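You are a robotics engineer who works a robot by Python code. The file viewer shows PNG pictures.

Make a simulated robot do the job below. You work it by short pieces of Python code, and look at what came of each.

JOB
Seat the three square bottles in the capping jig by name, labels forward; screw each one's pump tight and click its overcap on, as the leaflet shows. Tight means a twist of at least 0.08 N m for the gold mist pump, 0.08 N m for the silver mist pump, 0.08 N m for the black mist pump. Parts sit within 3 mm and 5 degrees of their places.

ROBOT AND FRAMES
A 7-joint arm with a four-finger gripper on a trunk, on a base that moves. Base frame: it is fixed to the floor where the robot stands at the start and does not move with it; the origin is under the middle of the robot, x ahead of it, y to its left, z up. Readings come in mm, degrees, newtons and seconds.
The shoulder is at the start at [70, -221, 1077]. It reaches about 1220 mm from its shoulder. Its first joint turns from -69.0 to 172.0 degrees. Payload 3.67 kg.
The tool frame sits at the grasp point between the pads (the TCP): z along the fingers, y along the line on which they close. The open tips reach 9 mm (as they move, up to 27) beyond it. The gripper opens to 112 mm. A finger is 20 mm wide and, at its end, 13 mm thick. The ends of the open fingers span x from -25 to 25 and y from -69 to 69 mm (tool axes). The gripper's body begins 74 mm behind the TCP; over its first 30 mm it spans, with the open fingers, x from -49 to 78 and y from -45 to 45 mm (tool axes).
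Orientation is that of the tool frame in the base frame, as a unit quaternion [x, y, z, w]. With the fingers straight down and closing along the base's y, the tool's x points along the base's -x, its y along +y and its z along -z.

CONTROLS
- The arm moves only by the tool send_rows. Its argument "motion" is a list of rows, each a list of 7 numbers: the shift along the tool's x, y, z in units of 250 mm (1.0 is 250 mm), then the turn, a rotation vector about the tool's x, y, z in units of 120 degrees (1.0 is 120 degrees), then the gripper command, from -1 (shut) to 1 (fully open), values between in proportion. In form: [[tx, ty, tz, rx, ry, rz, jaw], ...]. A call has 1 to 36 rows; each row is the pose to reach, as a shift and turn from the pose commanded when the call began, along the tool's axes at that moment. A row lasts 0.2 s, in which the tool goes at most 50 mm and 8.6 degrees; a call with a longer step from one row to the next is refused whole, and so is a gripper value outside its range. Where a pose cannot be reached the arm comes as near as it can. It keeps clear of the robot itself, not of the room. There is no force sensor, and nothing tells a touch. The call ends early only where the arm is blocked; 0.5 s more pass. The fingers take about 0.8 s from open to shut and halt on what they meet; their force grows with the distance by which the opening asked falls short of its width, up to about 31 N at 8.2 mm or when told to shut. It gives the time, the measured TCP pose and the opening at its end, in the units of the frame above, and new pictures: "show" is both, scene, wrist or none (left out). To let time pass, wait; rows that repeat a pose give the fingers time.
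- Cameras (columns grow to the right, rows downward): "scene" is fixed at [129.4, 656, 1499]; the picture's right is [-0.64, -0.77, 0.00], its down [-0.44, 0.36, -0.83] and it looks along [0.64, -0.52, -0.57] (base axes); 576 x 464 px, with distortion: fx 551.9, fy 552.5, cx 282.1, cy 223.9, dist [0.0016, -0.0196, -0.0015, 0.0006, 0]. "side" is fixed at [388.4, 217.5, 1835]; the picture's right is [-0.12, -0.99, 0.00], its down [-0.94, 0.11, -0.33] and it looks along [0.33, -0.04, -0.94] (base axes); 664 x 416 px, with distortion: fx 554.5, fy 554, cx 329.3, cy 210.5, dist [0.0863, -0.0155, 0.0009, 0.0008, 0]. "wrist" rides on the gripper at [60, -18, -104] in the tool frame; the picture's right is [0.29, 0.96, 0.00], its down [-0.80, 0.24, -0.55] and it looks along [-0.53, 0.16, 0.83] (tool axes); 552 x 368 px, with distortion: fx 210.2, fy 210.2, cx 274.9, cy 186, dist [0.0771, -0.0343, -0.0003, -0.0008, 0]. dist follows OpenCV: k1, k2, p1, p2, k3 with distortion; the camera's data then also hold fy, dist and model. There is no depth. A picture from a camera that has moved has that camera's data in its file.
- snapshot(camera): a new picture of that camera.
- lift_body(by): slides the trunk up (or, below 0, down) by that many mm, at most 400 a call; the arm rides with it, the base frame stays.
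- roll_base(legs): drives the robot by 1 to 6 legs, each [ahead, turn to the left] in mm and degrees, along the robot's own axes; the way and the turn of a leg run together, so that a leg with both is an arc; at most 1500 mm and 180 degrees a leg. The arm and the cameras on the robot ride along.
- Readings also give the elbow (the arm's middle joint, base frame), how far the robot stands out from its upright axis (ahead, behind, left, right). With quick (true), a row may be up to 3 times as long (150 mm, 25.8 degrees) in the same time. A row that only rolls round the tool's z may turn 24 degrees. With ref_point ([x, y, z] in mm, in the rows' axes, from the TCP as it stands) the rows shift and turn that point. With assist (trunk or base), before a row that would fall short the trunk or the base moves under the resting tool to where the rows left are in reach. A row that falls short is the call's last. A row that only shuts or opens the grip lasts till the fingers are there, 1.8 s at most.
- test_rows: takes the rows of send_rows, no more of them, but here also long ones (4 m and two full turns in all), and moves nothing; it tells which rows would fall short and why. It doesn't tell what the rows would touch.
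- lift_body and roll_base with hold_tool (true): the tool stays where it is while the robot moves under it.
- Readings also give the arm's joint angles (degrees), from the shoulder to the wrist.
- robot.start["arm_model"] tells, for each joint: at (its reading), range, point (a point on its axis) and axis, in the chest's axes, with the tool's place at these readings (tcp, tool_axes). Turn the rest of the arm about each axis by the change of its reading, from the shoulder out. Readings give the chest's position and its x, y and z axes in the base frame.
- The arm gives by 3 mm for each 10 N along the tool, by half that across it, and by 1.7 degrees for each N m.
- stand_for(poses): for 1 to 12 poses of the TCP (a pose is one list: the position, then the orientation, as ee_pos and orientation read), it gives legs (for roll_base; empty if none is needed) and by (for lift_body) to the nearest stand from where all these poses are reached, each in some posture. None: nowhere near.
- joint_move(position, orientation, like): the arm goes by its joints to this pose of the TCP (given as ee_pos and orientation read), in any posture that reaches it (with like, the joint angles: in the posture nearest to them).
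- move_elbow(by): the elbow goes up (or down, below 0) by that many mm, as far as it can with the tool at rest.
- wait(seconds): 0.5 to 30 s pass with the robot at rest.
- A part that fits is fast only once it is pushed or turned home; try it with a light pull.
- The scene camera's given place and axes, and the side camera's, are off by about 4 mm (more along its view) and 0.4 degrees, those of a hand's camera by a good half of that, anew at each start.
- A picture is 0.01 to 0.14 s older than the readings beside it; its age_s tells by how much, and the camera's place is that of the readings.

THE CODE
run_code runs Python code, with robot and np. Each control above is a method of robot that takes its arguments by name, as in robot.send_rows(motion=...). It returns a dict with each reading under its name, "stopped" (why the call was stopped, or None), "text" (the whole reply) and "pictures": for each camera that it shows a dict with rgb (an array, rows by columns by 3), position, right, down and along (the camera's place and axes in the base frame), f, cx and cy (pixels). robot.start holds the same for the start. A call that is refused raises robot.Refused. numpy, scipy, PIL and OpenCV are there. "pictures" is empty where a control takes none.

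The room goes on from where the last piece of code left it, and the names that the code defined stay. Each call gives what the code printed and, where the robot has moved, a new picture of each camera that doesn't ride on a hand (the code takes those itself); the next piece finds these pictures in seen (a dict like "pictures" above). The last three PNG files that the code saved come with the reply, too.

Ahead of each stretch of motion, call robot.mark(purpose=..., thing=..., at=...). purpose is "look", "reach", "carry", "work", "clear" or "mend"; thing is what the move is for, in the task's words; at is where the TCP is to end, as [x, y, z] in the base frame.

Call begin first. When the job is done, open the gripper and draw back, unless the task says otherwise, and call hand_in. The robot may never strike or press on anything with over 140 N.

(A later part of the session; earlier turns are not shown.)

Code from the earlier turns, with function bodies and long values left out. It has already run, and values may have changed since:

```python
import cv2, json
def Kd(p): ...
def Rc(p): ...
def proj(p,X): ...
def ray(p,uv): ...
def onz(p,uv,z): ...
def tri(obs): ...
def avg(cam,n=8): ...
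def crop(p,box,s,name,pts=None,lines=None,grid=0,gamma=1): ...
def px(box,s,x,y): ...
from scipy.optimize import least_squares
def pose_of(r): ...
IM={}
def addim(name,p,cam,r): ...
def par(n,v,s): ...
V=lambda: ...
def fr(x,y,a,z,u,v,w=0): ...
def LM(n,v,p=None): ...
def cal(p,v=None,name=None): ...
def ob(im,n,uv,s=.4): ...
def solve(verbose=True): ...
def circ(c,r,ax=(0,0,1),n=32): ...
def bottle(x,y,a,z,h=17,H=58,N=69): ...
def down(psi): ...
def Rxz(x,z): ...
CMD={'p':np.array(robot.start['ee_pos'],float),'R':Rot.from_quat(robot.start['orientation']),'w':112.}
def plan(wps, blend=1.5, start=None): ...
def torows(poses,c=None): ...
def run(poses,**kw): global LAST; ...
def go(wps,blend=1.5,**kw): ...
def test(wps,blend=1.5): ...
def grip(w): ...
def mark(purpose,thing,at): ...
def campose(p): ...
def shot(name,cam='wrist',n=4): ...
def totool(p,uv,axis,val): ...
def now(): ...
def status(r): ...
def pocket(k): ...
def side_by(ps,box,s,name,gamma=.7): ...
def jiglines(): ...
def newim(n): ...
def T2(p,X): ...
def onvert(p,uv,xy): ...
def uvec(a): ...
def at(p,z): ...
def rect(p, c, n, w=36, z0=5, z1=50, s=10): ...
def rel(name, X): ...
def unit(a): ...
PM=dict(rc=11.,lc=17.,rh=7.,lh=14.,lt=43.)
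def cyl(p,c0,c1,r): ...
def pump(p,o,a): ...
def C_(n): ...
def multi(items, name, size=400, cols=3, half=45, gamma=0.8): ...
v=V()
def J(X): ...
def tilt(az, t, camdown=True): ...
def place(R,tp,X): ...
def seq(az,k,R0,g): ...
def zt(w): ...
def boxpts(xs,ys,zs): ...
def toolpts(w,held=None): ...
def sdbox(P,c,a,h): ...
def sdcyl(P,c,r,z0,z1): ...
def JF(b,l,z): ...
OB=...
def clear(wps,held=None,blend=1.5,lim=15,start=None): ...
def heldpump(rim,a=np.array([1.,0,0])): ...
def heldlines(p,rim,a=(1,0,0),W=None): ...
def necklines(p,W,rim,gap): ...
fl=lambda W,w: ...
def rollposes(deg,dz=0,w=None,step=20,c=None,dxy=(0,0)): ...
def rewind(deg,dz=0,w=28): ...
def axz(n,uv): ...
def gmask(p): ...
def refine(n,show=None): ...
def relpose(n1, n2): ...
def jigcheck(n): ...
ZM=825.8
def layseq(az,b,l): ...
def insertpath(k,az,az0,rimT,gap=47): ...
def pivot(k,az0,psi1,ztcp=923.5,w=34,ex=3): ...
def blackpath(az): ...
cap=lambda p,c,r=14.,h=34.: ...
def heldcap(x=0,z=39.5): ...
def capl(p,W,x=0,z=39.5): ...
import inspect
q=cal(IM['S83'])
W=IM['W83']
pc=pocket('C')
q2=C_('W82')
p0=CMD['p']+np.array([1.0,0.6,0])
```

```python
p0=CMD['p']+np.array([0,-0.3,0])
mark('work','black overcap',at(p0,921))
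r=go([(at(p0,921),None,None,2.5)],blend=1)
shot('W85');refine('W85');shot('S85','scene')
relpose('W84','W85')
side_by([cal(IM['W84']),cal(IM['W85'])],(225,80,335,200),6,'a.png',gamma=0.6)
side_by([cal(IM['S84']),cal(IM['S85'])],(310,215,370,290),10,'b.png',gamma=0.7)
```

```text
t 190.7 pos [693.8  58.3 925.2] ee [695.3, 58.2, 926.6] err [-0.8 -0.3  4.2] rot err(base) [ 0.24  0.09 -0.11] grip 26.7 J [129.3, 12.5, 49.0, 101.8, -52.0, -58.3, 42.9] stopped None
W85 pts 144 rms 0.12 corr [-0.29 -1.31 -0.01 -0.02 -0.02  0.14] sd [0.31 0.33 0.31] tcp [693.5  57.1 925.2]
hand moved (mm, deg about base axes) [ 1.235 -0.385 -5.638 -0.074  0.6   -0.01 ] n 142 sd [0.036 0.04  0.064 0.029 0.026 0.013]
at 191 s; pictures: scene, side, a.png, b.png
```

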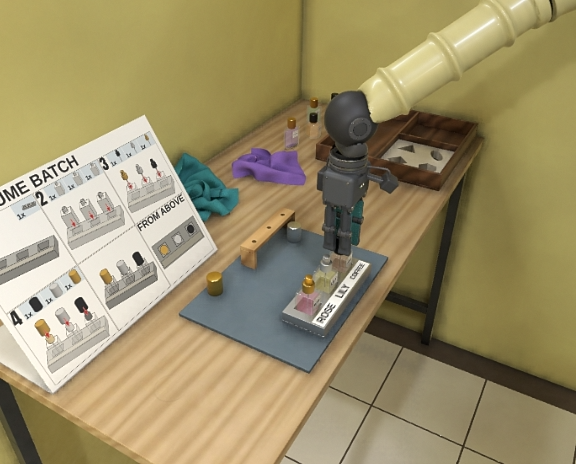

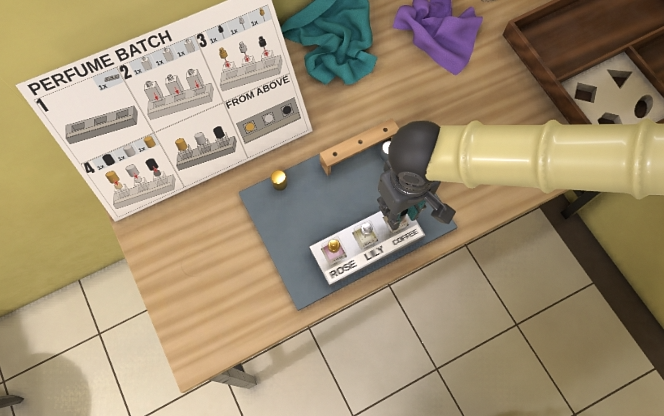

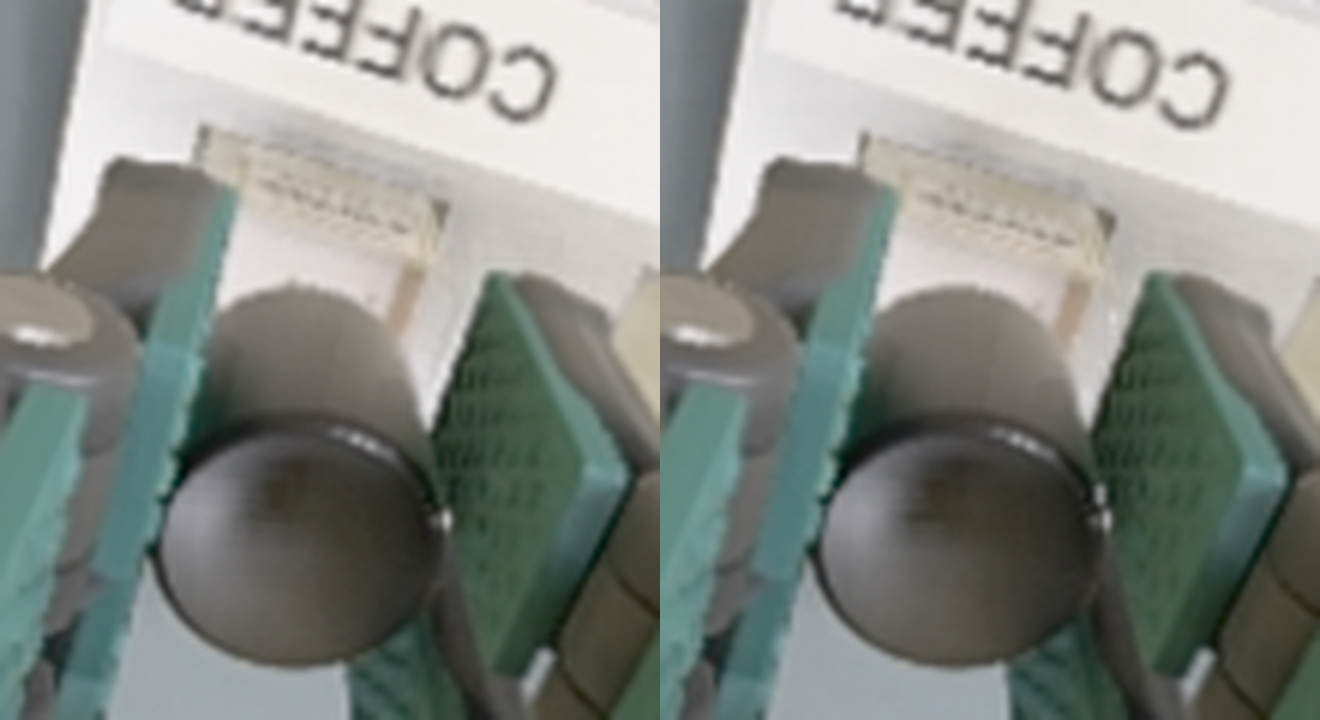

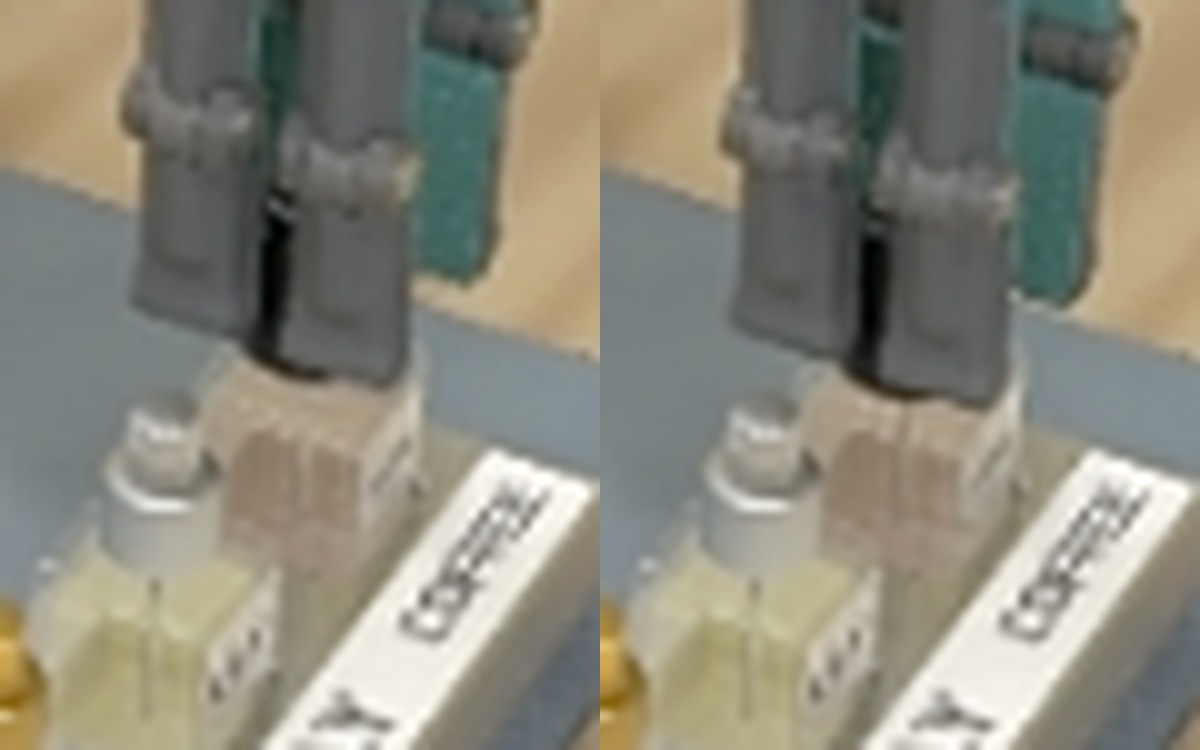

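```python
p0=CMD['p'].copy()
mark('work','black overcap',at(p0,917))
r=go([(at(p0,917),None,None,2.)],blend=1)
shot('W86');refine('W86');shot('S86','scene')
relpose('W85','W86')
side_by([cal(IM['W85']),cal(IM['W86'])],(225,80,335,200),6,'a.png',gamma=0.6)
side_by([cal(IM['S85']),cal(IM['S86'])],(310,215,370,290),10,'b.png',gamma=0.7)
```

```text
t 191.4 pos [693.8  58.3 925.1] ee [695.2, 58.3, 926.5] err [-0.9 -0.3  8.1] rot err(base) [ 0.24  0.02 -0.14] grip 26.7 J [129.3, 12.5, 48.9, 101.7, -52.0, -58.2, 42.9] stopped None
W86 pts 145 rms 0.14 corr [-0.33 -1.23  0.   -0.01 -0.03  0.14] sd [0.31 0.32 0.31] tcp [693.4  57.1 925.2]
hand moved (mm, deg about base axes) [-0.03   0.009 -0.051  0.003 -0.049 -0.011] n 147 sd [0.029 0.033 0.05  0.02  0.017 0.008]
at 191 s; pictures: scene, side, a.png, b.png
```

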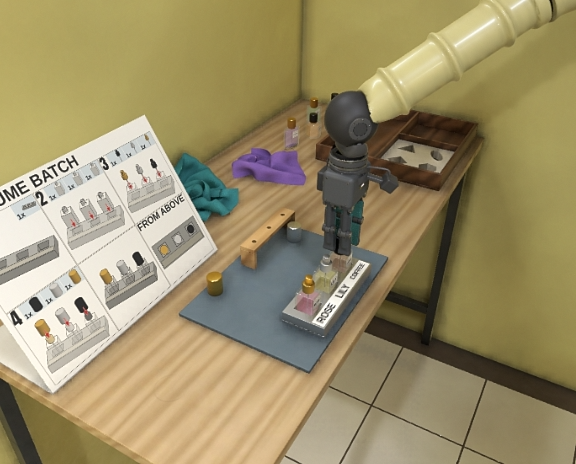

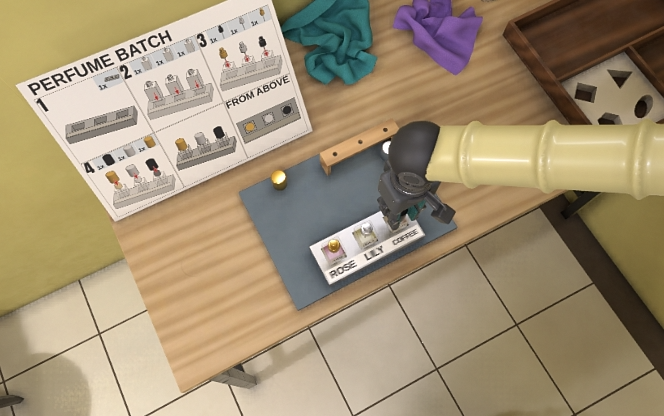

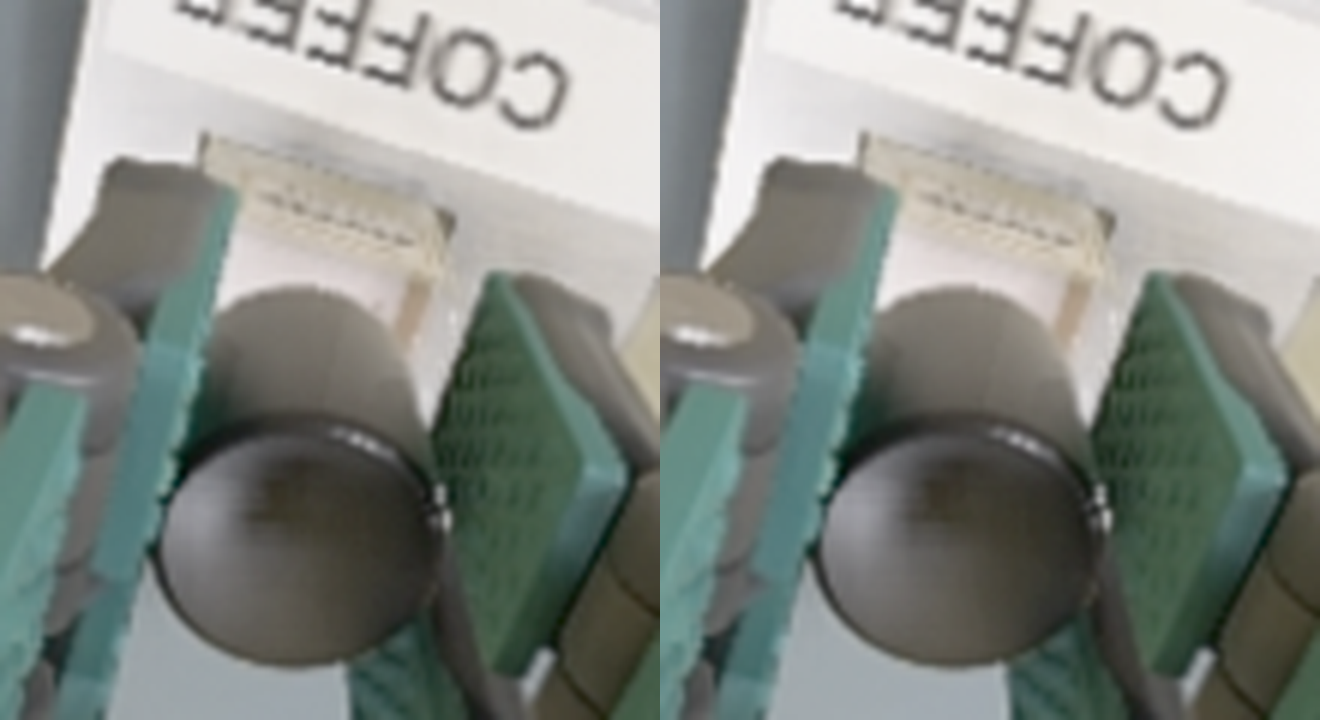

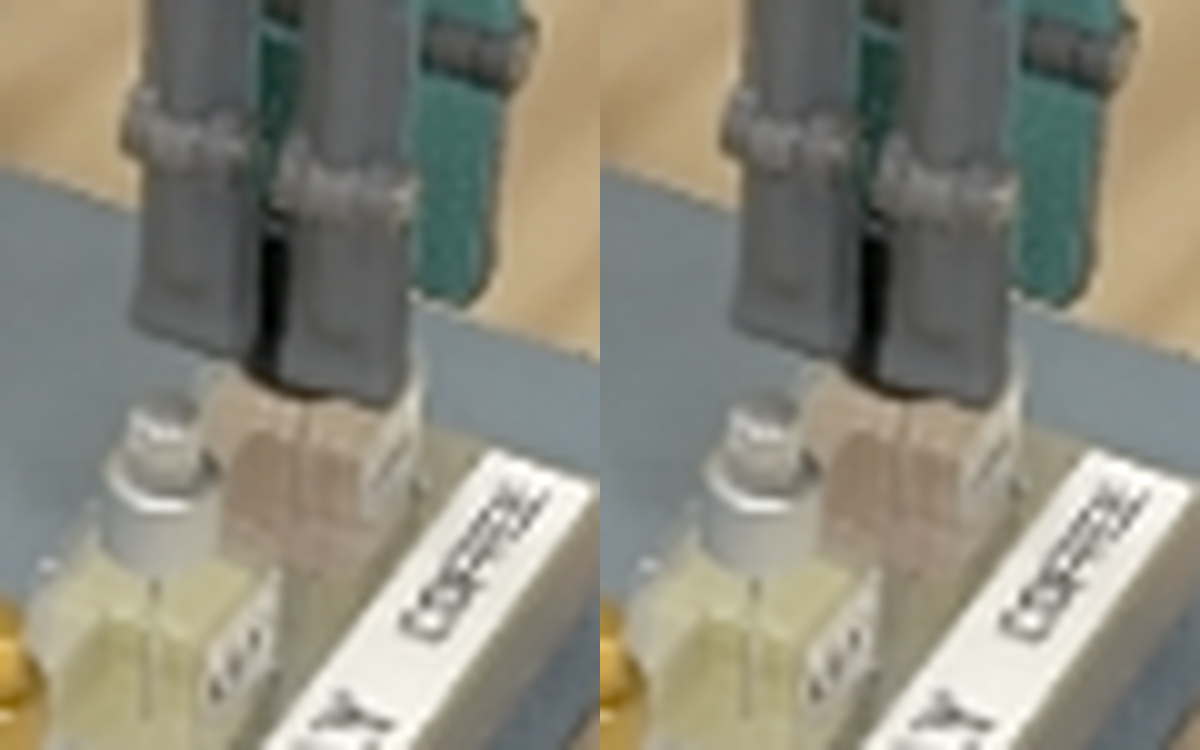

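```python
p0=CMD['p'].copy()
mark('work','black overcap',at(p0,932))
r=go([(at(p0,932),None,None,5.)],blend=1)
shot('W87');refine('W87');shot('S87','scene')
side_by([cal(IM['W86']),cal(IM['W87']),cal(IM['W84'])],(235,85,320,160),6,'a.png',gamma=0.9)
side_by([cal(IM['S86']),cal(IM['S87']),cal(IM['S84'])],(320,235,365,285),11,'b.png',gamma=0.9)
```

```text
t 192.7 pos [693.6  58.7 930.2] ee [694.7, 58.8, 932.8] err [-1.1  0.1 -1.8] rot err(base) [ 0.05  0.2  -0.03] grip 26.7 J [129.5, 12.6, 49.3, 101.6, -51.8, -59.1, 42.9] stopped None
W87 pts 144 rms 0.12 corr [ 0.2  -1.41  0.67 -0.   -0.03  0.03] sd [0.33 0.34 0.31] tcp [693.8  57.3 930.9]
at 193 s; pictures: scene, side, a.png, b.png
```

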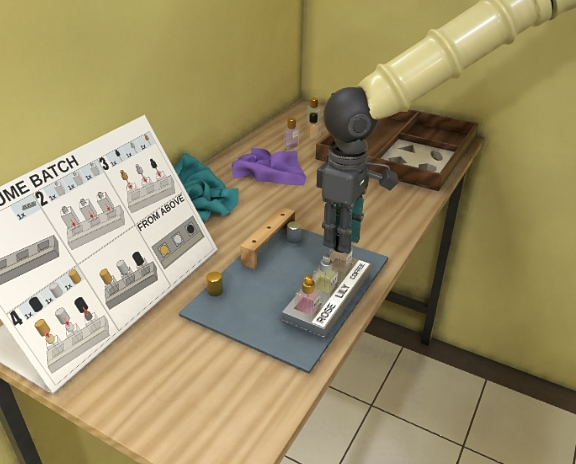

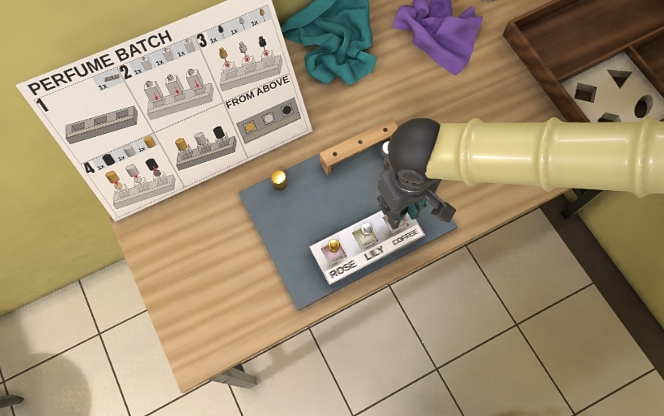

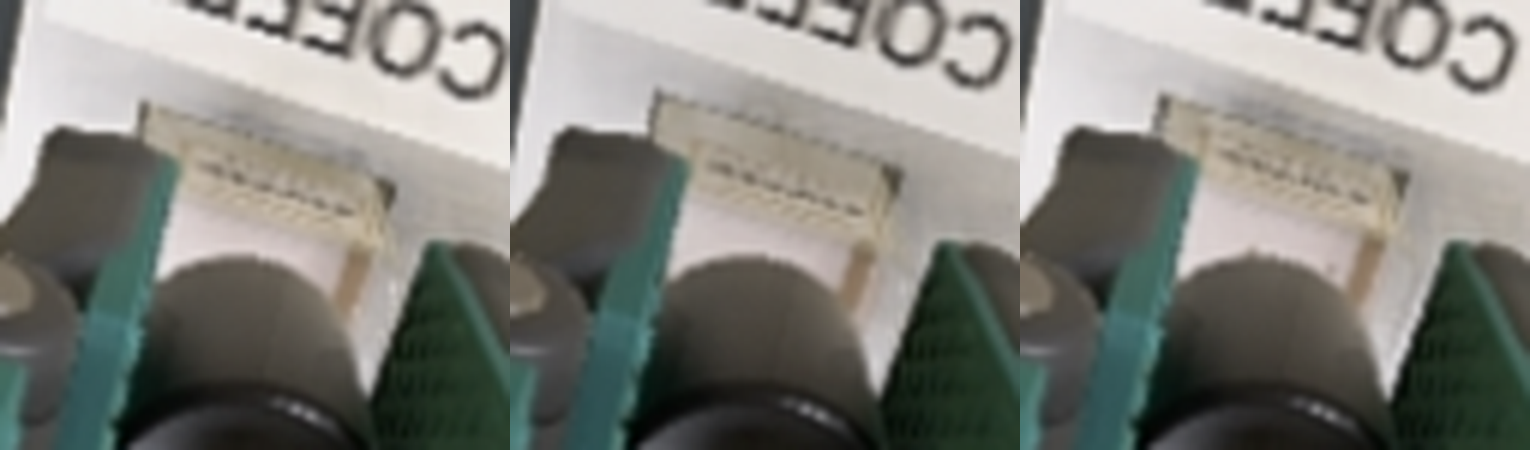

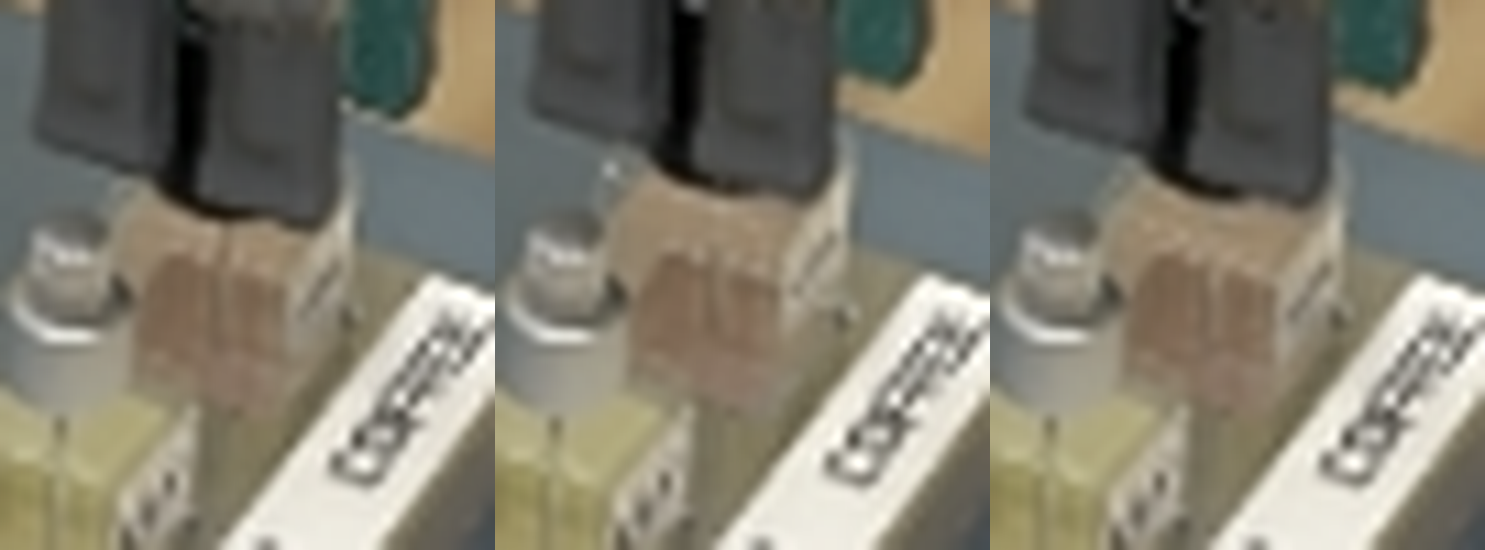

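```python
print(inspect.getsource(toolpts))
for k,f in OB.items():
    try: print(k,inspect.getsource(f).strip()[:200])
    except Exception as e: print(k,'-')
cS=at(v['P_cS'],0);print(cS,J(cS))
R0=down(200.7)
tS=cS+13*uvec(200.7)
pC=CMD['p'].copy()
wps=[(at(pC,924.5),None,None,4)]
st=dict(p=at(pC,924.5),R=R0,w=40.)
wps2=[(at(pC,968),None,42,25),(at(tS,968)*.5+at(pC,968)*.5,None,None),(at(tS,905),None,42,35)]
clear(wps2,start=st,lim=25)
st2=dict(p=at(tS,905),R=R0,w=42.)
clear([(at(tS,865.3),None,42,15)],start=st2,lim=25)
shot('D87','side')
crop(cal(IM['S87']),(235,195,320,275),10,'a.png',gamma=.8,lines=cap(cal(IM['S87']),cS))
```

```text
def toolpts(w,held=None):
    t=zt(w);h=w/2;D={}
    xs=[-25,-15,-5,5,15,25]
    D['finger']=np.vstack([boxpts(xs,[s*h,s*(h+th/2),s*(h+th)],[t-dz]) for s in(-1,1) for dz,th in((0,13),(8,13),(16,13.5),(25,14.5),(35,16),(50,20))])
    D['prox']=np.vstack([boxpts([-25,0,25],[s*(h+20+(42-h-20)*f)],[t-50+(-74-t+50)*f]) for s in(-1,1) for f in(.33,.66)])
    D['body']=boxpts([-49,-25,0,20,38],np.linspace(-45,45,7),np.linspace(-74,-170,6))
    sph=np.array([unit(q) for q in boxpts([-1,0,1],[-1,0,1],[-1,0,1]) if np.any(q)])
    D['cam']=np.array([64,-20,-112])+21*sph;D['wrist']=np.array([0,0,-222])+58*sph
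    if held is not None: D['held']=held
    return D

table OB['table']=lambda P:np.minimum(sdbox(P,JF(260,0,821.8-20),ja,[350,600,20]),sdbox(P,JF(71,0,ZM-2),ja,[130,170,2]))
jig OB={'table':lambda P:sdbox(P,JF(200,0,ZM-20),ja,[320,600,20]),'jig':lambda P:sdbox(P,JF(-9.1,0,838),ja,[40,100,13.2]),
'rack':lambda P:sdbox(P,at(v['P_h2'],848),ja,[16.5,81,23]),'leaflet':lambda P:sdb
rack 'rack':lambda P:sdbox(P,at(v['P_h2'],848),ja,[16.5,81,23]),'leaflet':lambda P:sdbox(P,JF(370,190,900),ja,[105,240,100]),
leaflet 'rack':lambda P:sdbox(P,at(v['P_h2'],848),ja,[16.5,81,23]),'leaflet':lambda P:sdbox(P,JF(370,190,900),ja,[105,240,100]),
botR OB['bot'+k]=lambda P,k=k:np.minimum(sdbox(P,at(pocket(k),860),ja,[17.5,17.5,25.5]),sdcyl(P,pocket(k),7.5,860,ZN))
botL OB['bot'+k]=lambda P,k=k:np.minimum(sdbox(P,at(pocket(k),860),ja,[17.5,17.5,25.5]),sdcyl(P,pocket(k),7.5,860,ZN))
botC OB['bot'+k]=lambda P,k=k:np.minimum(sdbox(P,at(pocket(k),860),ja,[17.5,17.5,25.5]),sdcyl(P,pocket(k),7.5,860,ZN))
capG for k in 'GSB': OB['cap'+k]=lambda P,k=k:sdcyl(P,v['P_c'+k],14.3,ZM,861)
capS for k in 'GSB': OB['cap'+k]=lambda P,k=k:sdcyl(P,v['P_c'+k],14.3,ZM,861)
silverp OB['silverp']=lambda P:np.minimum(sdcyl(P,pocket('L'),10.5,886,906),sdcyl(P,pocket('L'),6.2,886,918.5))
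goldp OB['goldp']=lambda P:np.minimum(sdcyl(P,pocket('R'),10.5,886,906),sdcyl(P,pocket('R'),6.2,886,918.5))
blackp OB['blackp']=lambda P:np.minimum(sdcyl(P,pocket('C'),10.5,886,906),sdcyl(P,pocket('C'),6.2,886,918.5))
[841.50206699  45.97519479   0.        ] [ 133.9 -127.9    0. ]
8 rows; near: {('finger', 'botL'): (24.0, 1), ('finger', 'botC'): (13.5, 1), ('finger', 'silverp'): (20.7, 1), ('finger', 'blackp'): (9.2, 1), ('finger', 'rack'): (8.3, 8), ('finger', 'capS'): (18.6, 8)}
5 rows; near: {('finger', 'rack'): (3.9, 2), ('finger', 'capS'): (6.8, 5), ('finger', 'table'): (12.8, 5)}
at 193 s; pictures: a.png
```

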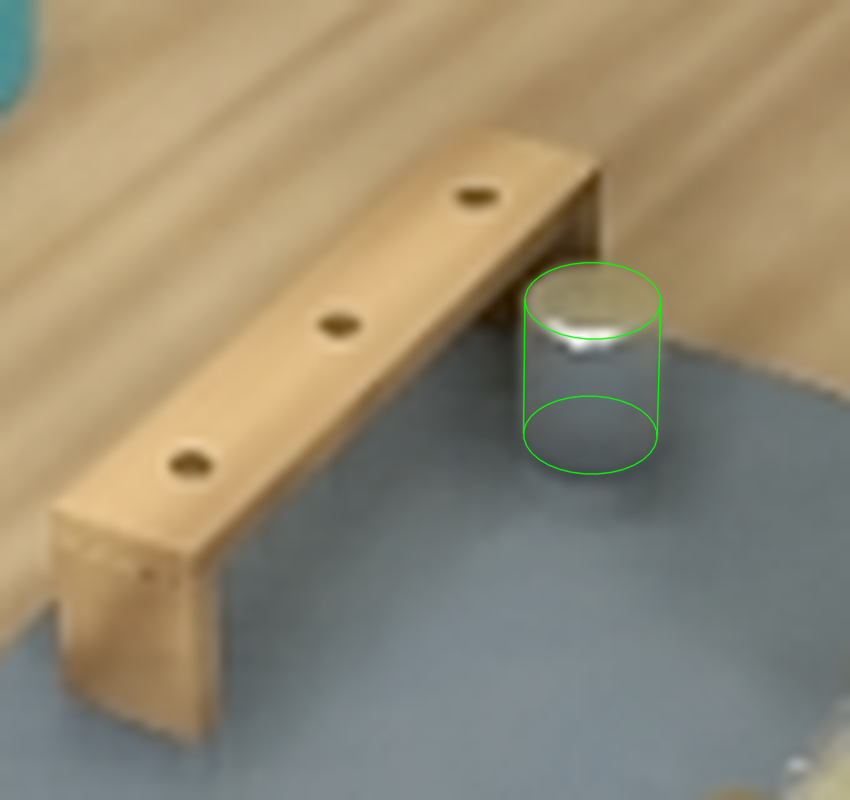

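```python
pC=CMD['p']+np.array([0.2,-0.2,0])
mark('work','black overcap',at(pC,924.5))
go([(at(pC,924.5),None,None,4)],blend=1)
mark('clear','black overcap',at(pC,968))
grip(42)
OB['blackp']=lambda P:sdcyl(P,pocket('C'),14.3,886,922)
wps2=[(at(pC,968),None,42,25),(at(tS,968)*.5+at(pC,968)*.5,None,None),(at(tS,907),None,42,35)]
ps=plan(wps2,1.5)
mark('reach','silver overcap',at(tS,865.3))
run(ps)
shot('W88');shot('S88','scene');shot('D88','side')
q=cal(IM['W88'])
crop(q,(195,70,365,230),6,'a.png',gamma=.7,lines=cap(q,cS))
crop(q,(195,70,365,230),6,'b.png',gamma=.7)
q=cal(IM['S88'])
crop(q,(290,220,380,335),8,'c.png',gamma=.8,lines=cyl(q,at(pocket('C'),920.2),at(pocket('C'),886.2),14.2))
```

```text
t 193.4 pos [694.6  58.5 925.3] ee [694.3, 58.1, 925.4] err [-0.2  0.1  0.8] rot err(base) [0.01 0.05 0.  ] grip 26.7 J [129.3, 12.5, 48.9, 101.8, -52.1, -58.4, 43.0] stopped None
t 194.0 pos [694.9  57.7 924. ] ee [695.0, 58.0, 925.3] err [ 0.  -0.7 -0.5] rot err(base) [ 0.14  0.13 -0.11] grip 42.2 J [129.2, 12.5, 48.9, 101.8, -52.2, -58.2, 43.0] stopped None
t 196.0 pos [829.1  42.3 906.5] ee [829.1, 40.4, 908.0] err [-0.3  1.  -0.5] rot err(base) [ 0.11  0.14 -0.02] grip 42.2 J [120.4, 10.2, 48.6, 81.7, -51.1, -64.7, 30.3] stopped None
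at 196 s; pictures: scene, side, a.png, b.png, c.png
```

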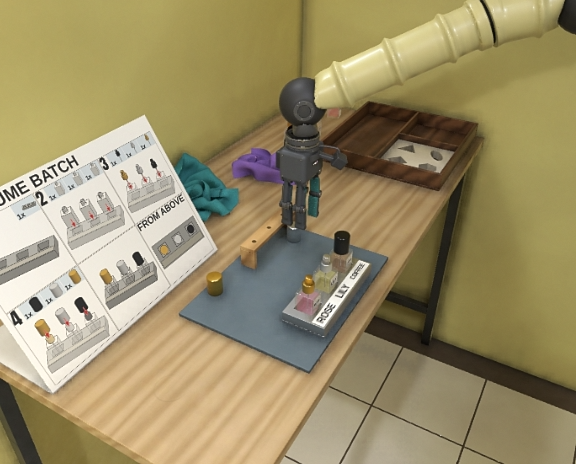

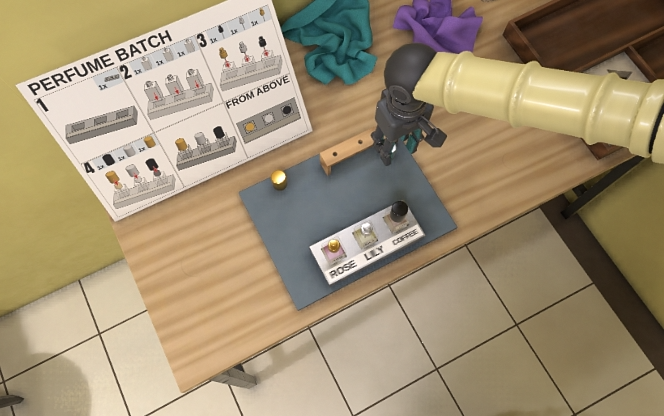

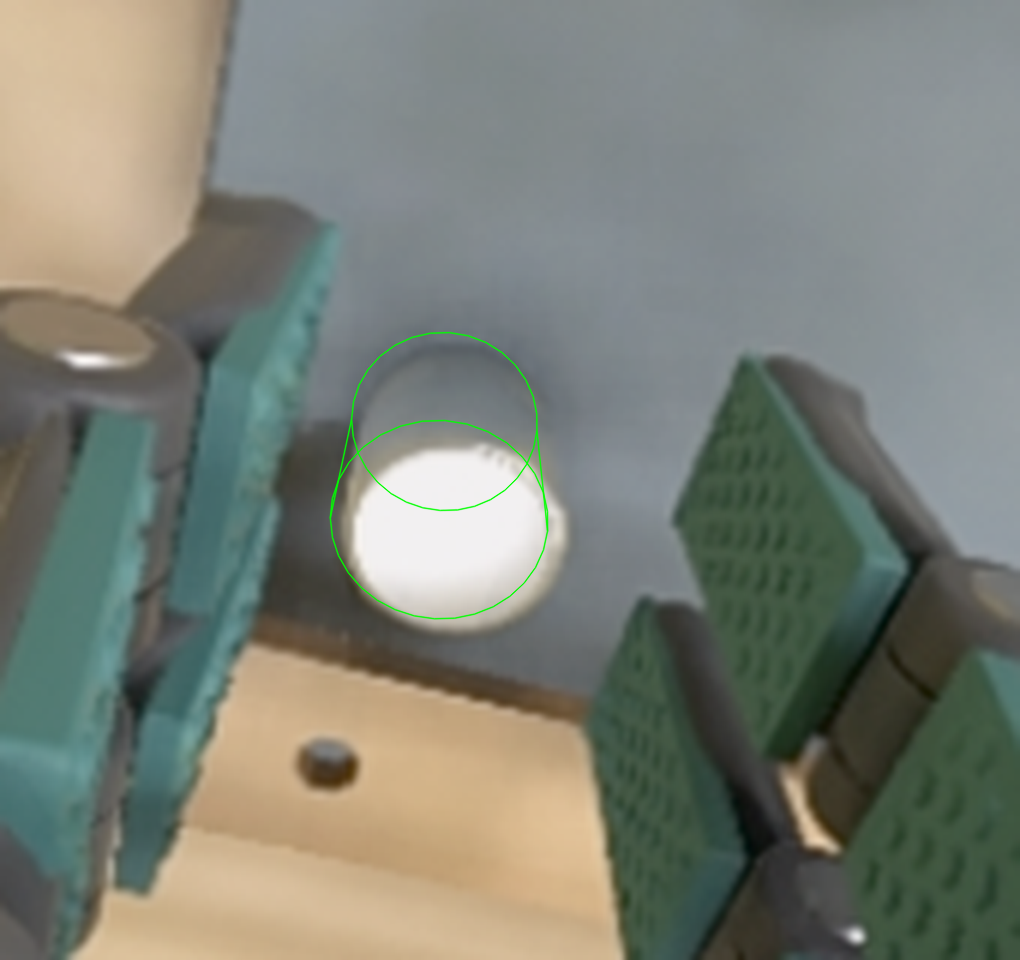

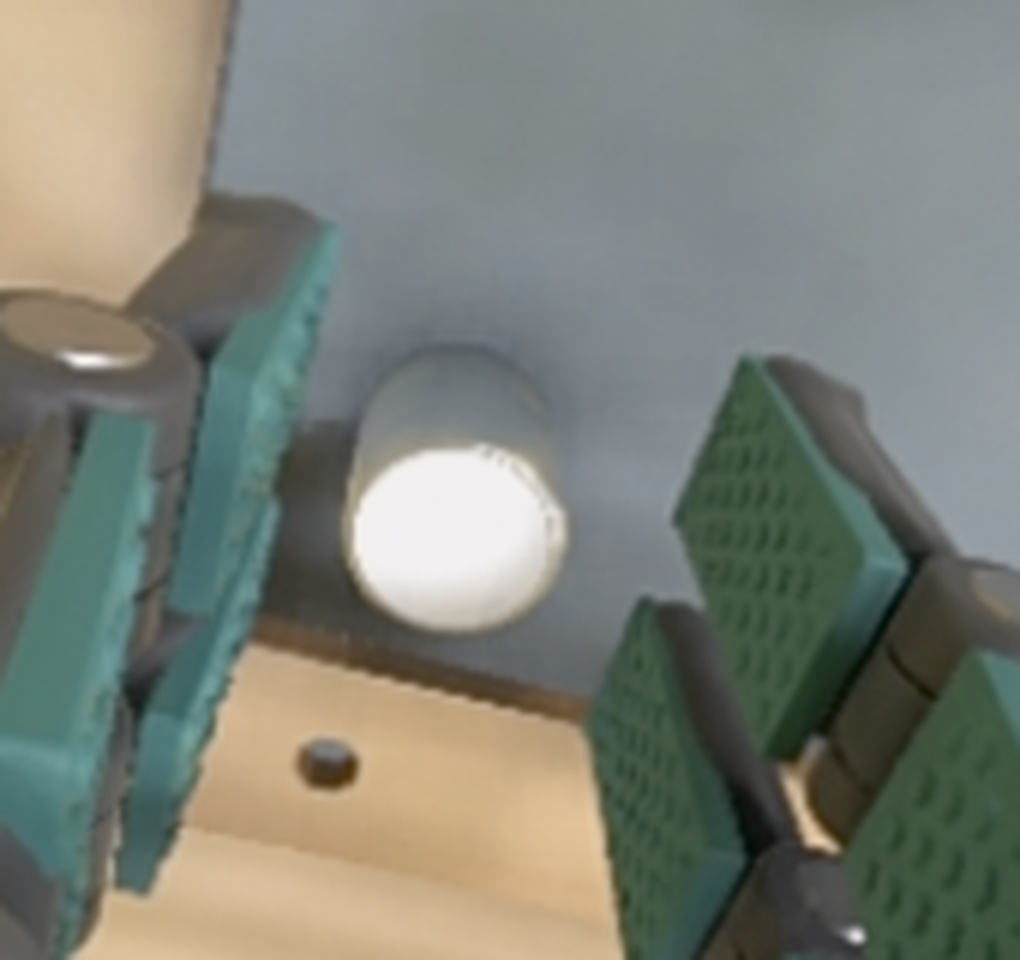

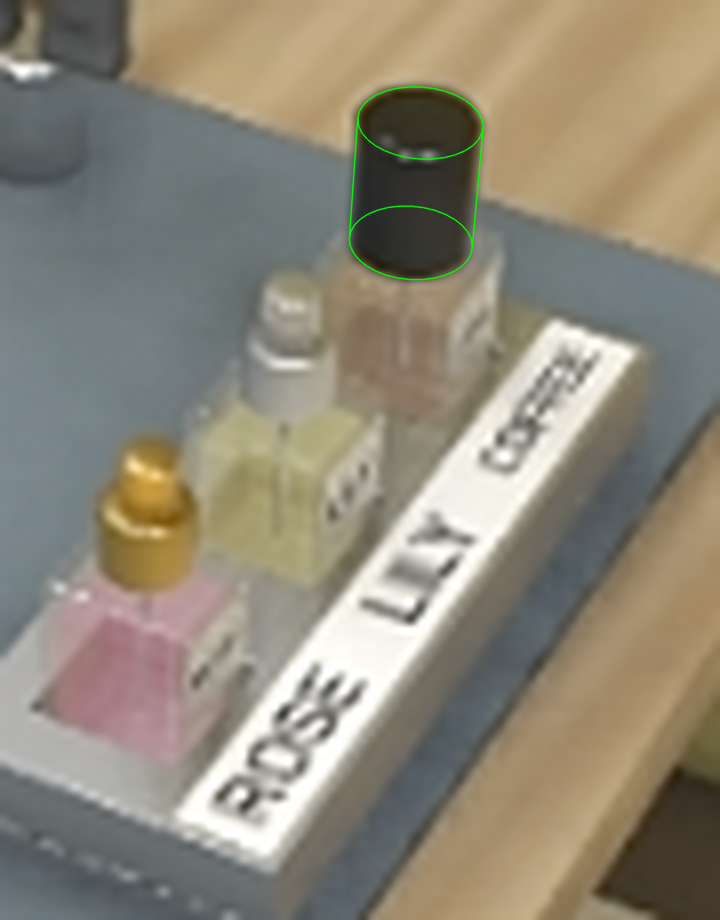

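```python
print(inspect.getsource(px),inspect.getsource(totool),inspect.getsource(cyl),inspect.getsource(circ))
box=(195,70,365,230);q=cal(IM['W88']);W=IM['W88']
def sil(q,top,bot,r):
    U=np.vstack([proj(q,circ(top,r,n=180)),proj(q,circ(bot,r,n=180))]).astype(np.float32)
    return cv2.convexHull(U)
def fitcap(q,pts,c0,zt_,zb_,r=14.2,fitr=False):
    def f(x):
        H=sil(q,[x[0],x[1],zt_],[x[0],x[1],zb_],x[2] if fitr else r)
        return [cv2.pointPolygonTest(H,(float(a),float(b)),True) for a,b in pts]
    s=least_squares(f,list(c0[:2])+([r] if fitr else []),diff_step=None,x_scale=1,jac=lambda x:np.array([(np.array(f(x+.05*e))-np.array(f(x-.05*e)))/.1 for e in np.eye(len(x))]).T)
    print('fit',np.round(s.x,2),'res',np.round(s.fun,2));return s.x
pts=[px(box,6,*a) for a in [(458,345),(568,530),(343,527),(458,632),(385,607),(540,598),(380,380),(535,380)]]
x=fitcap(q,pts,cS,ZM+33.2,ZM)
cS2=np.array([x[0],x[1],ZM+34]);print('tool',W['tR'].inv().apply(cS2-W['tp']))
for a in [(250,640),(420,682),(585,722)]:
    X=onz(q,px(box,6,*a),870.5);print('rack edge',np.round(J(X),1),np.round(W['tR'].inv().apply(X-W['tp']),1))
for a in [(260,615),(420,655),(585,695)]:
    X=onz(q,px(box,6,*a),864.5);print('rack low edge',np.round(J(X),1),np.round(W['tR'].inv().apply(X-W['tp']),1))
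crop(q,box,6,'a.png',gamma=.7,lines=cap(q,cS2,14.2))
```

```text
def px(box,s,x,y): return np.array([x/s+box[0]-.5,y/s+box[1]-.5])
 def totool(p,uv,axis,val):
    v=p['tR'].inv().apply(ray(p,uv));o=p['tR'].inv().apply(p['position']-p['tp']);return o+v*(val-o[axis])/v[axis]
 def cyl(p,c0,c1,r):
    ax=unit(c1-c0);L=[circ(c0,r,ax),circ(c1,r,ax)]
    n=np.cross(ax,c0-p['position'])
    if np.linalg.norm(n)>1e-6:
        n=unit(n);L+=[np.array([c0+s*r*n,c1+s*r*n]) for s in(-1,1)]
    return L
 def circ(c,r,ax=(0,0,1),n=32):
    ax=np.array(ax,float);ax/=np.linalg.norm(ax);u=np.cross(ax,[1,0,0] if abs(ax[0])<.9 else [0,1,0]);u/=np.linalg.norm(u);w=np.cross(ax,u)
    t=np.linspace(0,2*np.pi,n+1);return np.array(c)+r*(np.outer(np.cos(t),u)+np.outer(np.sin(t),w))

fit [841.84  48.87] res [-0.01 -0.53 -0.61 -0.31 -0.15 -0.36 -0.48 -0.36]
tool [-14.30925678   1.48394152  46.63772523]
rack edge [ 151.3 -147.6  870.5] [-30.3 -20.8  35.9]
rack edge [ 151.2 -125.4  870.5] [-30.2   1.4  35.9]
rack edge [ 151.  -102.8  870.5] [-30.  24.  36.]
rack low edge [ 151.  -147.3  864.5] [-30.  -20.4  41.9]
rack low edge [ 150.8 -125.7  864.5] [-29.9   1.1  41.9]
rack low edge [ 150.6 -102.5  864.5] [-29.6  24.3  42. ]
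at 196 s; pictures: a.png
```

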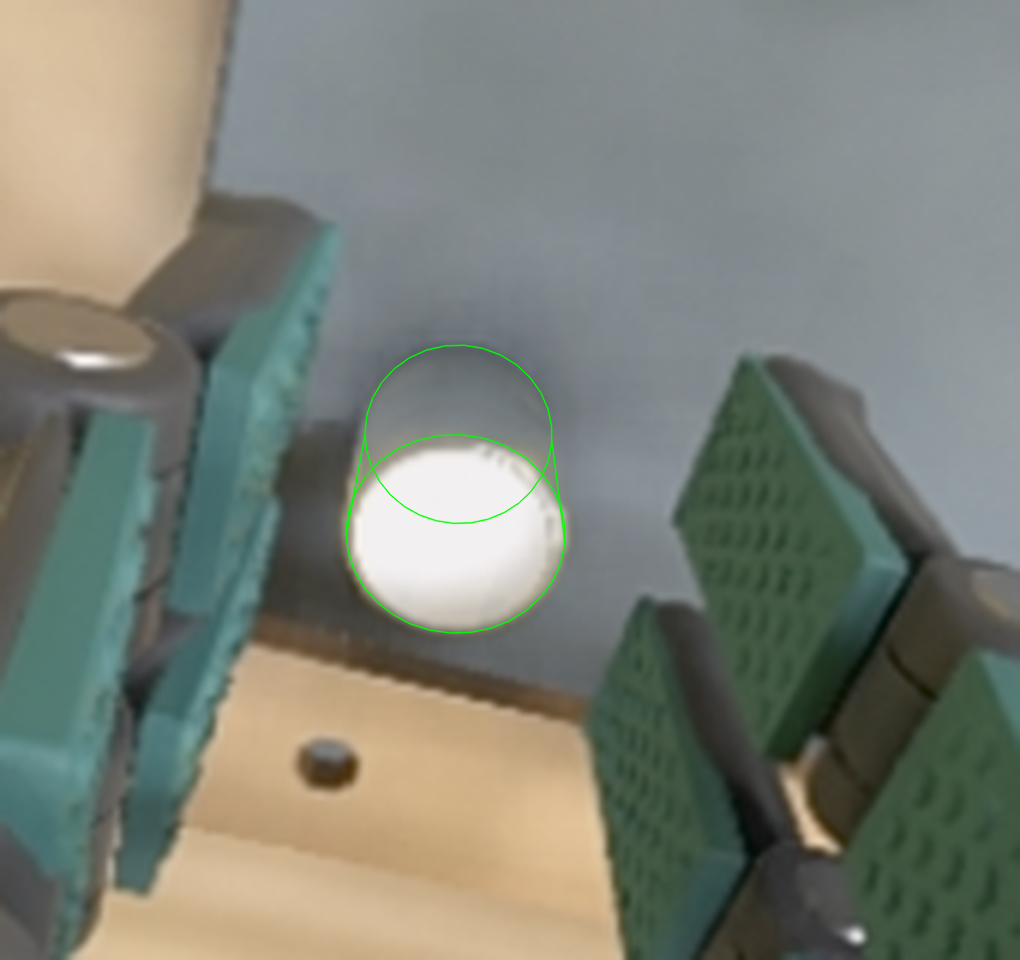

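```python
p1=CMD['p']+CMD['R'].apply([0.3,1.6,0])
mark('reach','silver overcap',at(p1,865.3))
go([(at(p1,895),None,40,14),(at(p1,865.3),None,38,14)],blend=1.2)
shot('W89')
grip(17)
shot('W90');shot('S90','scene')
side_by([cal(IM['W89']),cal(IM['W90'])],(215,90,345,230),6,'a.png',gamma=0.7)
crop(cal(IM['S90']),(260,195,330,265),10,'b.png',gamma=.8)
```

```text
t 197.4 pos [827.8  41.7 864.5] ee [828.5, 41.5, 867.0] err [-0.7 -1.1 -0.8] rot err(base) [ 0.07  0.02 -0.01] grip 38.4 J [118.2, 9.6, 47.3, 82.1, -52.6, -61.9, 31.3] stopped None
t 198.0 pos [828.   41.4 864.3] ee [828.7, 41.3, 866.8] err [-0.5 -1.4 -1. ] rot err(base) [ 0.09  0.02 -0.02] grip 29.0 J [118.2, 9.6, 47.3, 82.1, -52.6, -61.9, 31.2] stopped None
at 198 s; pictures: scene, side, a.png, b.png
```

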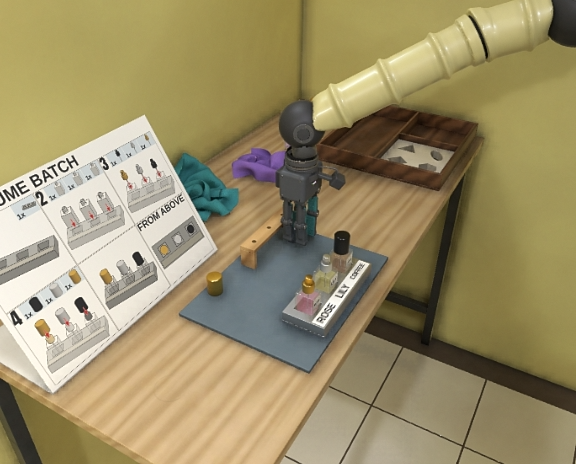

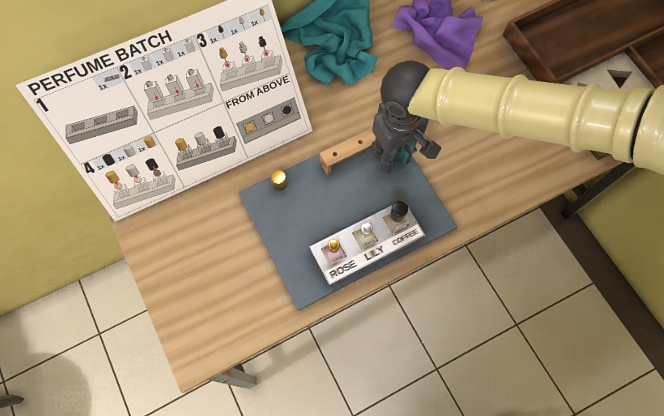

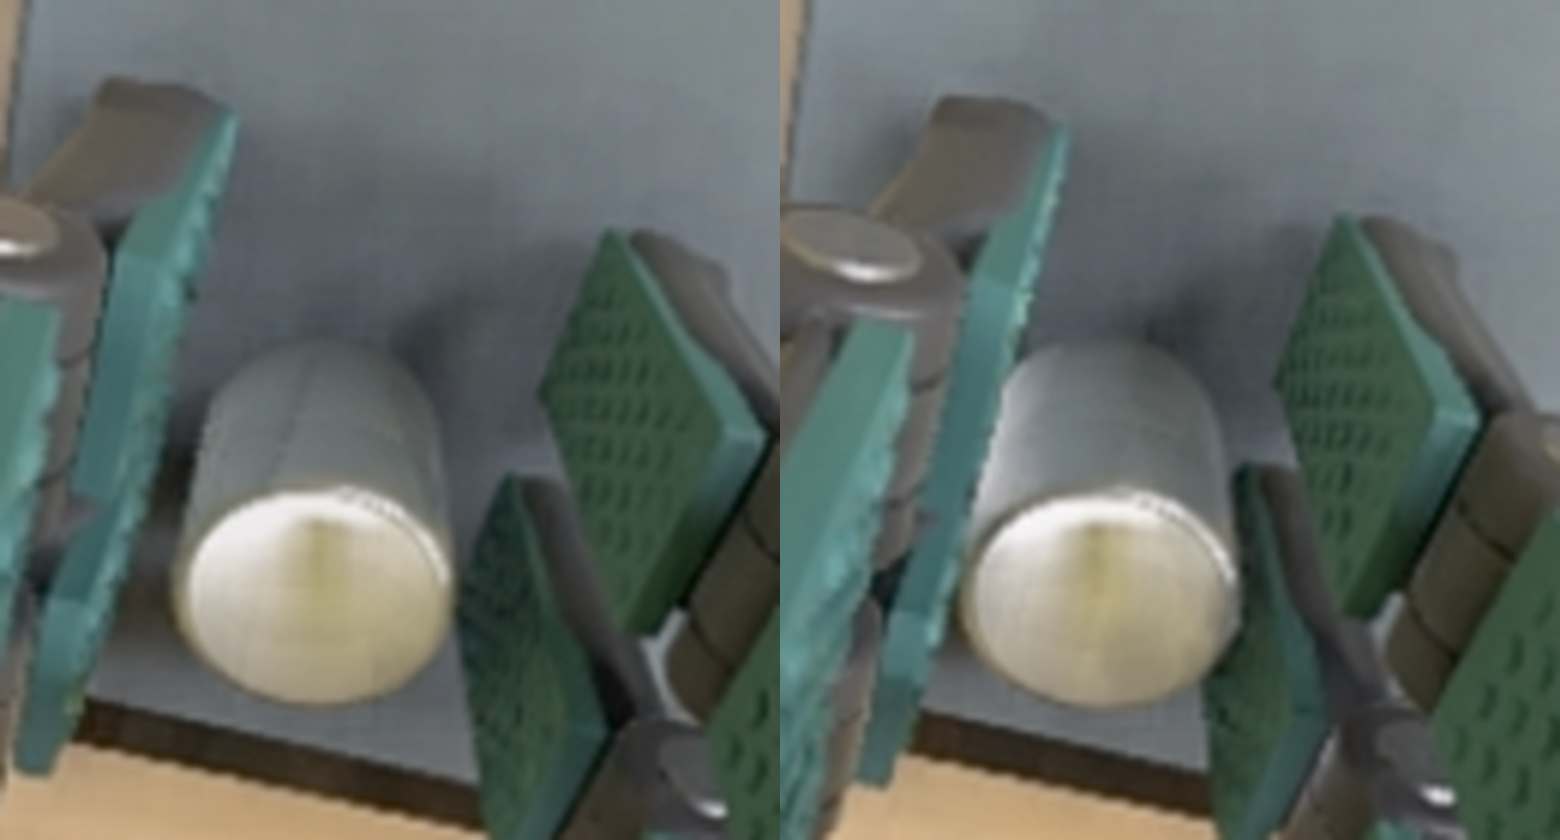

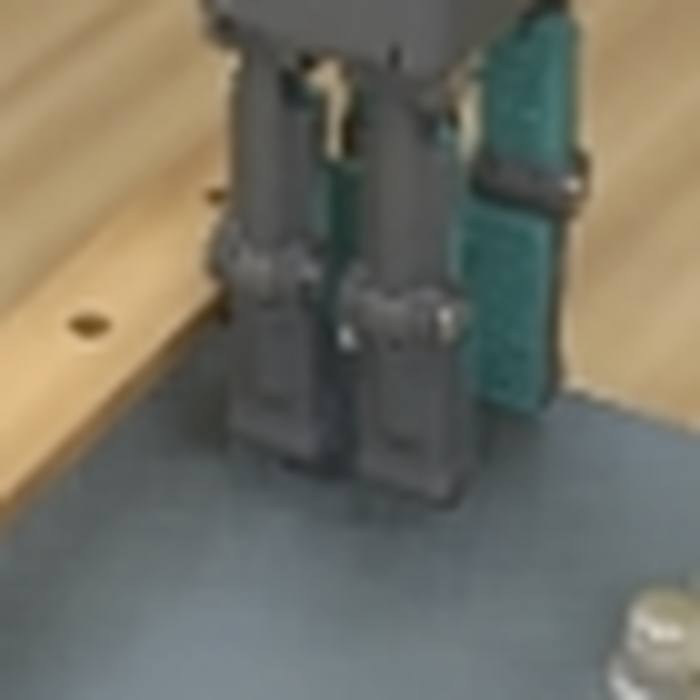

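```python
box=(215,90,345,230);q=cal(IM['W90']);W=IM['W90']
def fitheld(q,W,pts,x0,r=14.5,fitz=True,rt=None):
    def S(x):
        z=x[2] if fitz else x0[2]
        T=lambda a:W['tp']+W['tR'].apply(a)
        U=np.vstack([proj(q,T(circ([x[0],x[1],z-33],r,n=180))),proj(q,T(circ([x[0],x[1],z-34],r-1,n=180))),proj(q,T(circ([x[0],x[1],z],r,n=180)))]).astype(np.float32)
        return cv2.convexHull(U)
    f=lambda x:np.array([cv2.pointPolygonTest(S(x),(float(a),float(b)),True) for a,b in pts])
    s=least_squares(f,x0[:3 if fitz else 2],jac=lambda x:np.array([(f(x+.05*e)-f(x-.05*e))/.1 for e in np.eye(len(x))]).T)
    print('held',np.round(s.x,2),'res',np.round(s.fun,2));return s.x
P90=[px(box,6,a-780,b) for a,b in [(1103,339),(1040,355),(1170,358),(1215,430),(1232,530),(1240,590),(1200,670),(1100,708),(1010,678),(959,600)]]
for r_ in(14.2,14.5,14.8):
    fitheld(q,W,P90,[-14,0,39.],r_);fitheld(q,W,P90,[-14,0,39.],r_,False)
# same fit on the black cap, for comparison
bx=(205,60,355,220)
P82=[px(bx,6,a,b) for a,b in [(420,787),(275,660),(570,650),(330,755),(520,745),(535,510)]]+[px((225,80,335,200),6,a-660,b) for a,b in [(958,284),(900,305),(1030,310)]]
for r_ in(14.2,14.5,14.8): fitheld(cal(IM['W85']),IM['W85'],P82,[0,0,39.],r_)
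crop(q,box,7,'a.png',gamma=.7,lines=capl(q,W,-14,39))
```

```text
held [-14.05   0.21  37.66] res [ 0.02 -0.14  0.05  0.71 -0.2  -0.44  0.15 -0.28  0.19  0.03]
held [-14.8    0.45] res [-0.28 -0.46 -0.2   0.57 -0.35 -0.62 -0.15 -0.64 -0.22 -0.35]
held [-15.14   0.44  39.45] res [-0.05 -0.15 -0.02  0.77 -0.12 -0.37  0.09 -0.35  0.18  0.17]
held [-14.89   0.36] res [ 0.05 -0.04  0.06  0.82 -0.07 -0.31  0.2  -0.22  0.31  0.3 ]
held [-16.23   0.67  41.23] res [-0.12 -0.16 -0.08  0.83 -0.05 -0.31  0.04 -0.41  0.17  0.3 ]
held [-14.97   0.28] res [ 0.37  0.38  0.32  1.07  0.22 -0.    0.54  0.2   0.85  0.96]
held [-0.68  0.65 38.95] res [-0.62  0.2  -0.6   0.15  0.48  0.79 -0.62  0.32  0.14]
held [-1.6   0.91 40.83] res [-0.68  0.32 -0.52  0.13  0.45  0.87 -0.69  0.29  0.1 ]
held [-2.52  1.17 42.71] res [-0.73  0.43 -0.45  0.12  0.41  0.95 -0.75  0.27  0.06]
at 198 s; pictures: a.png
```

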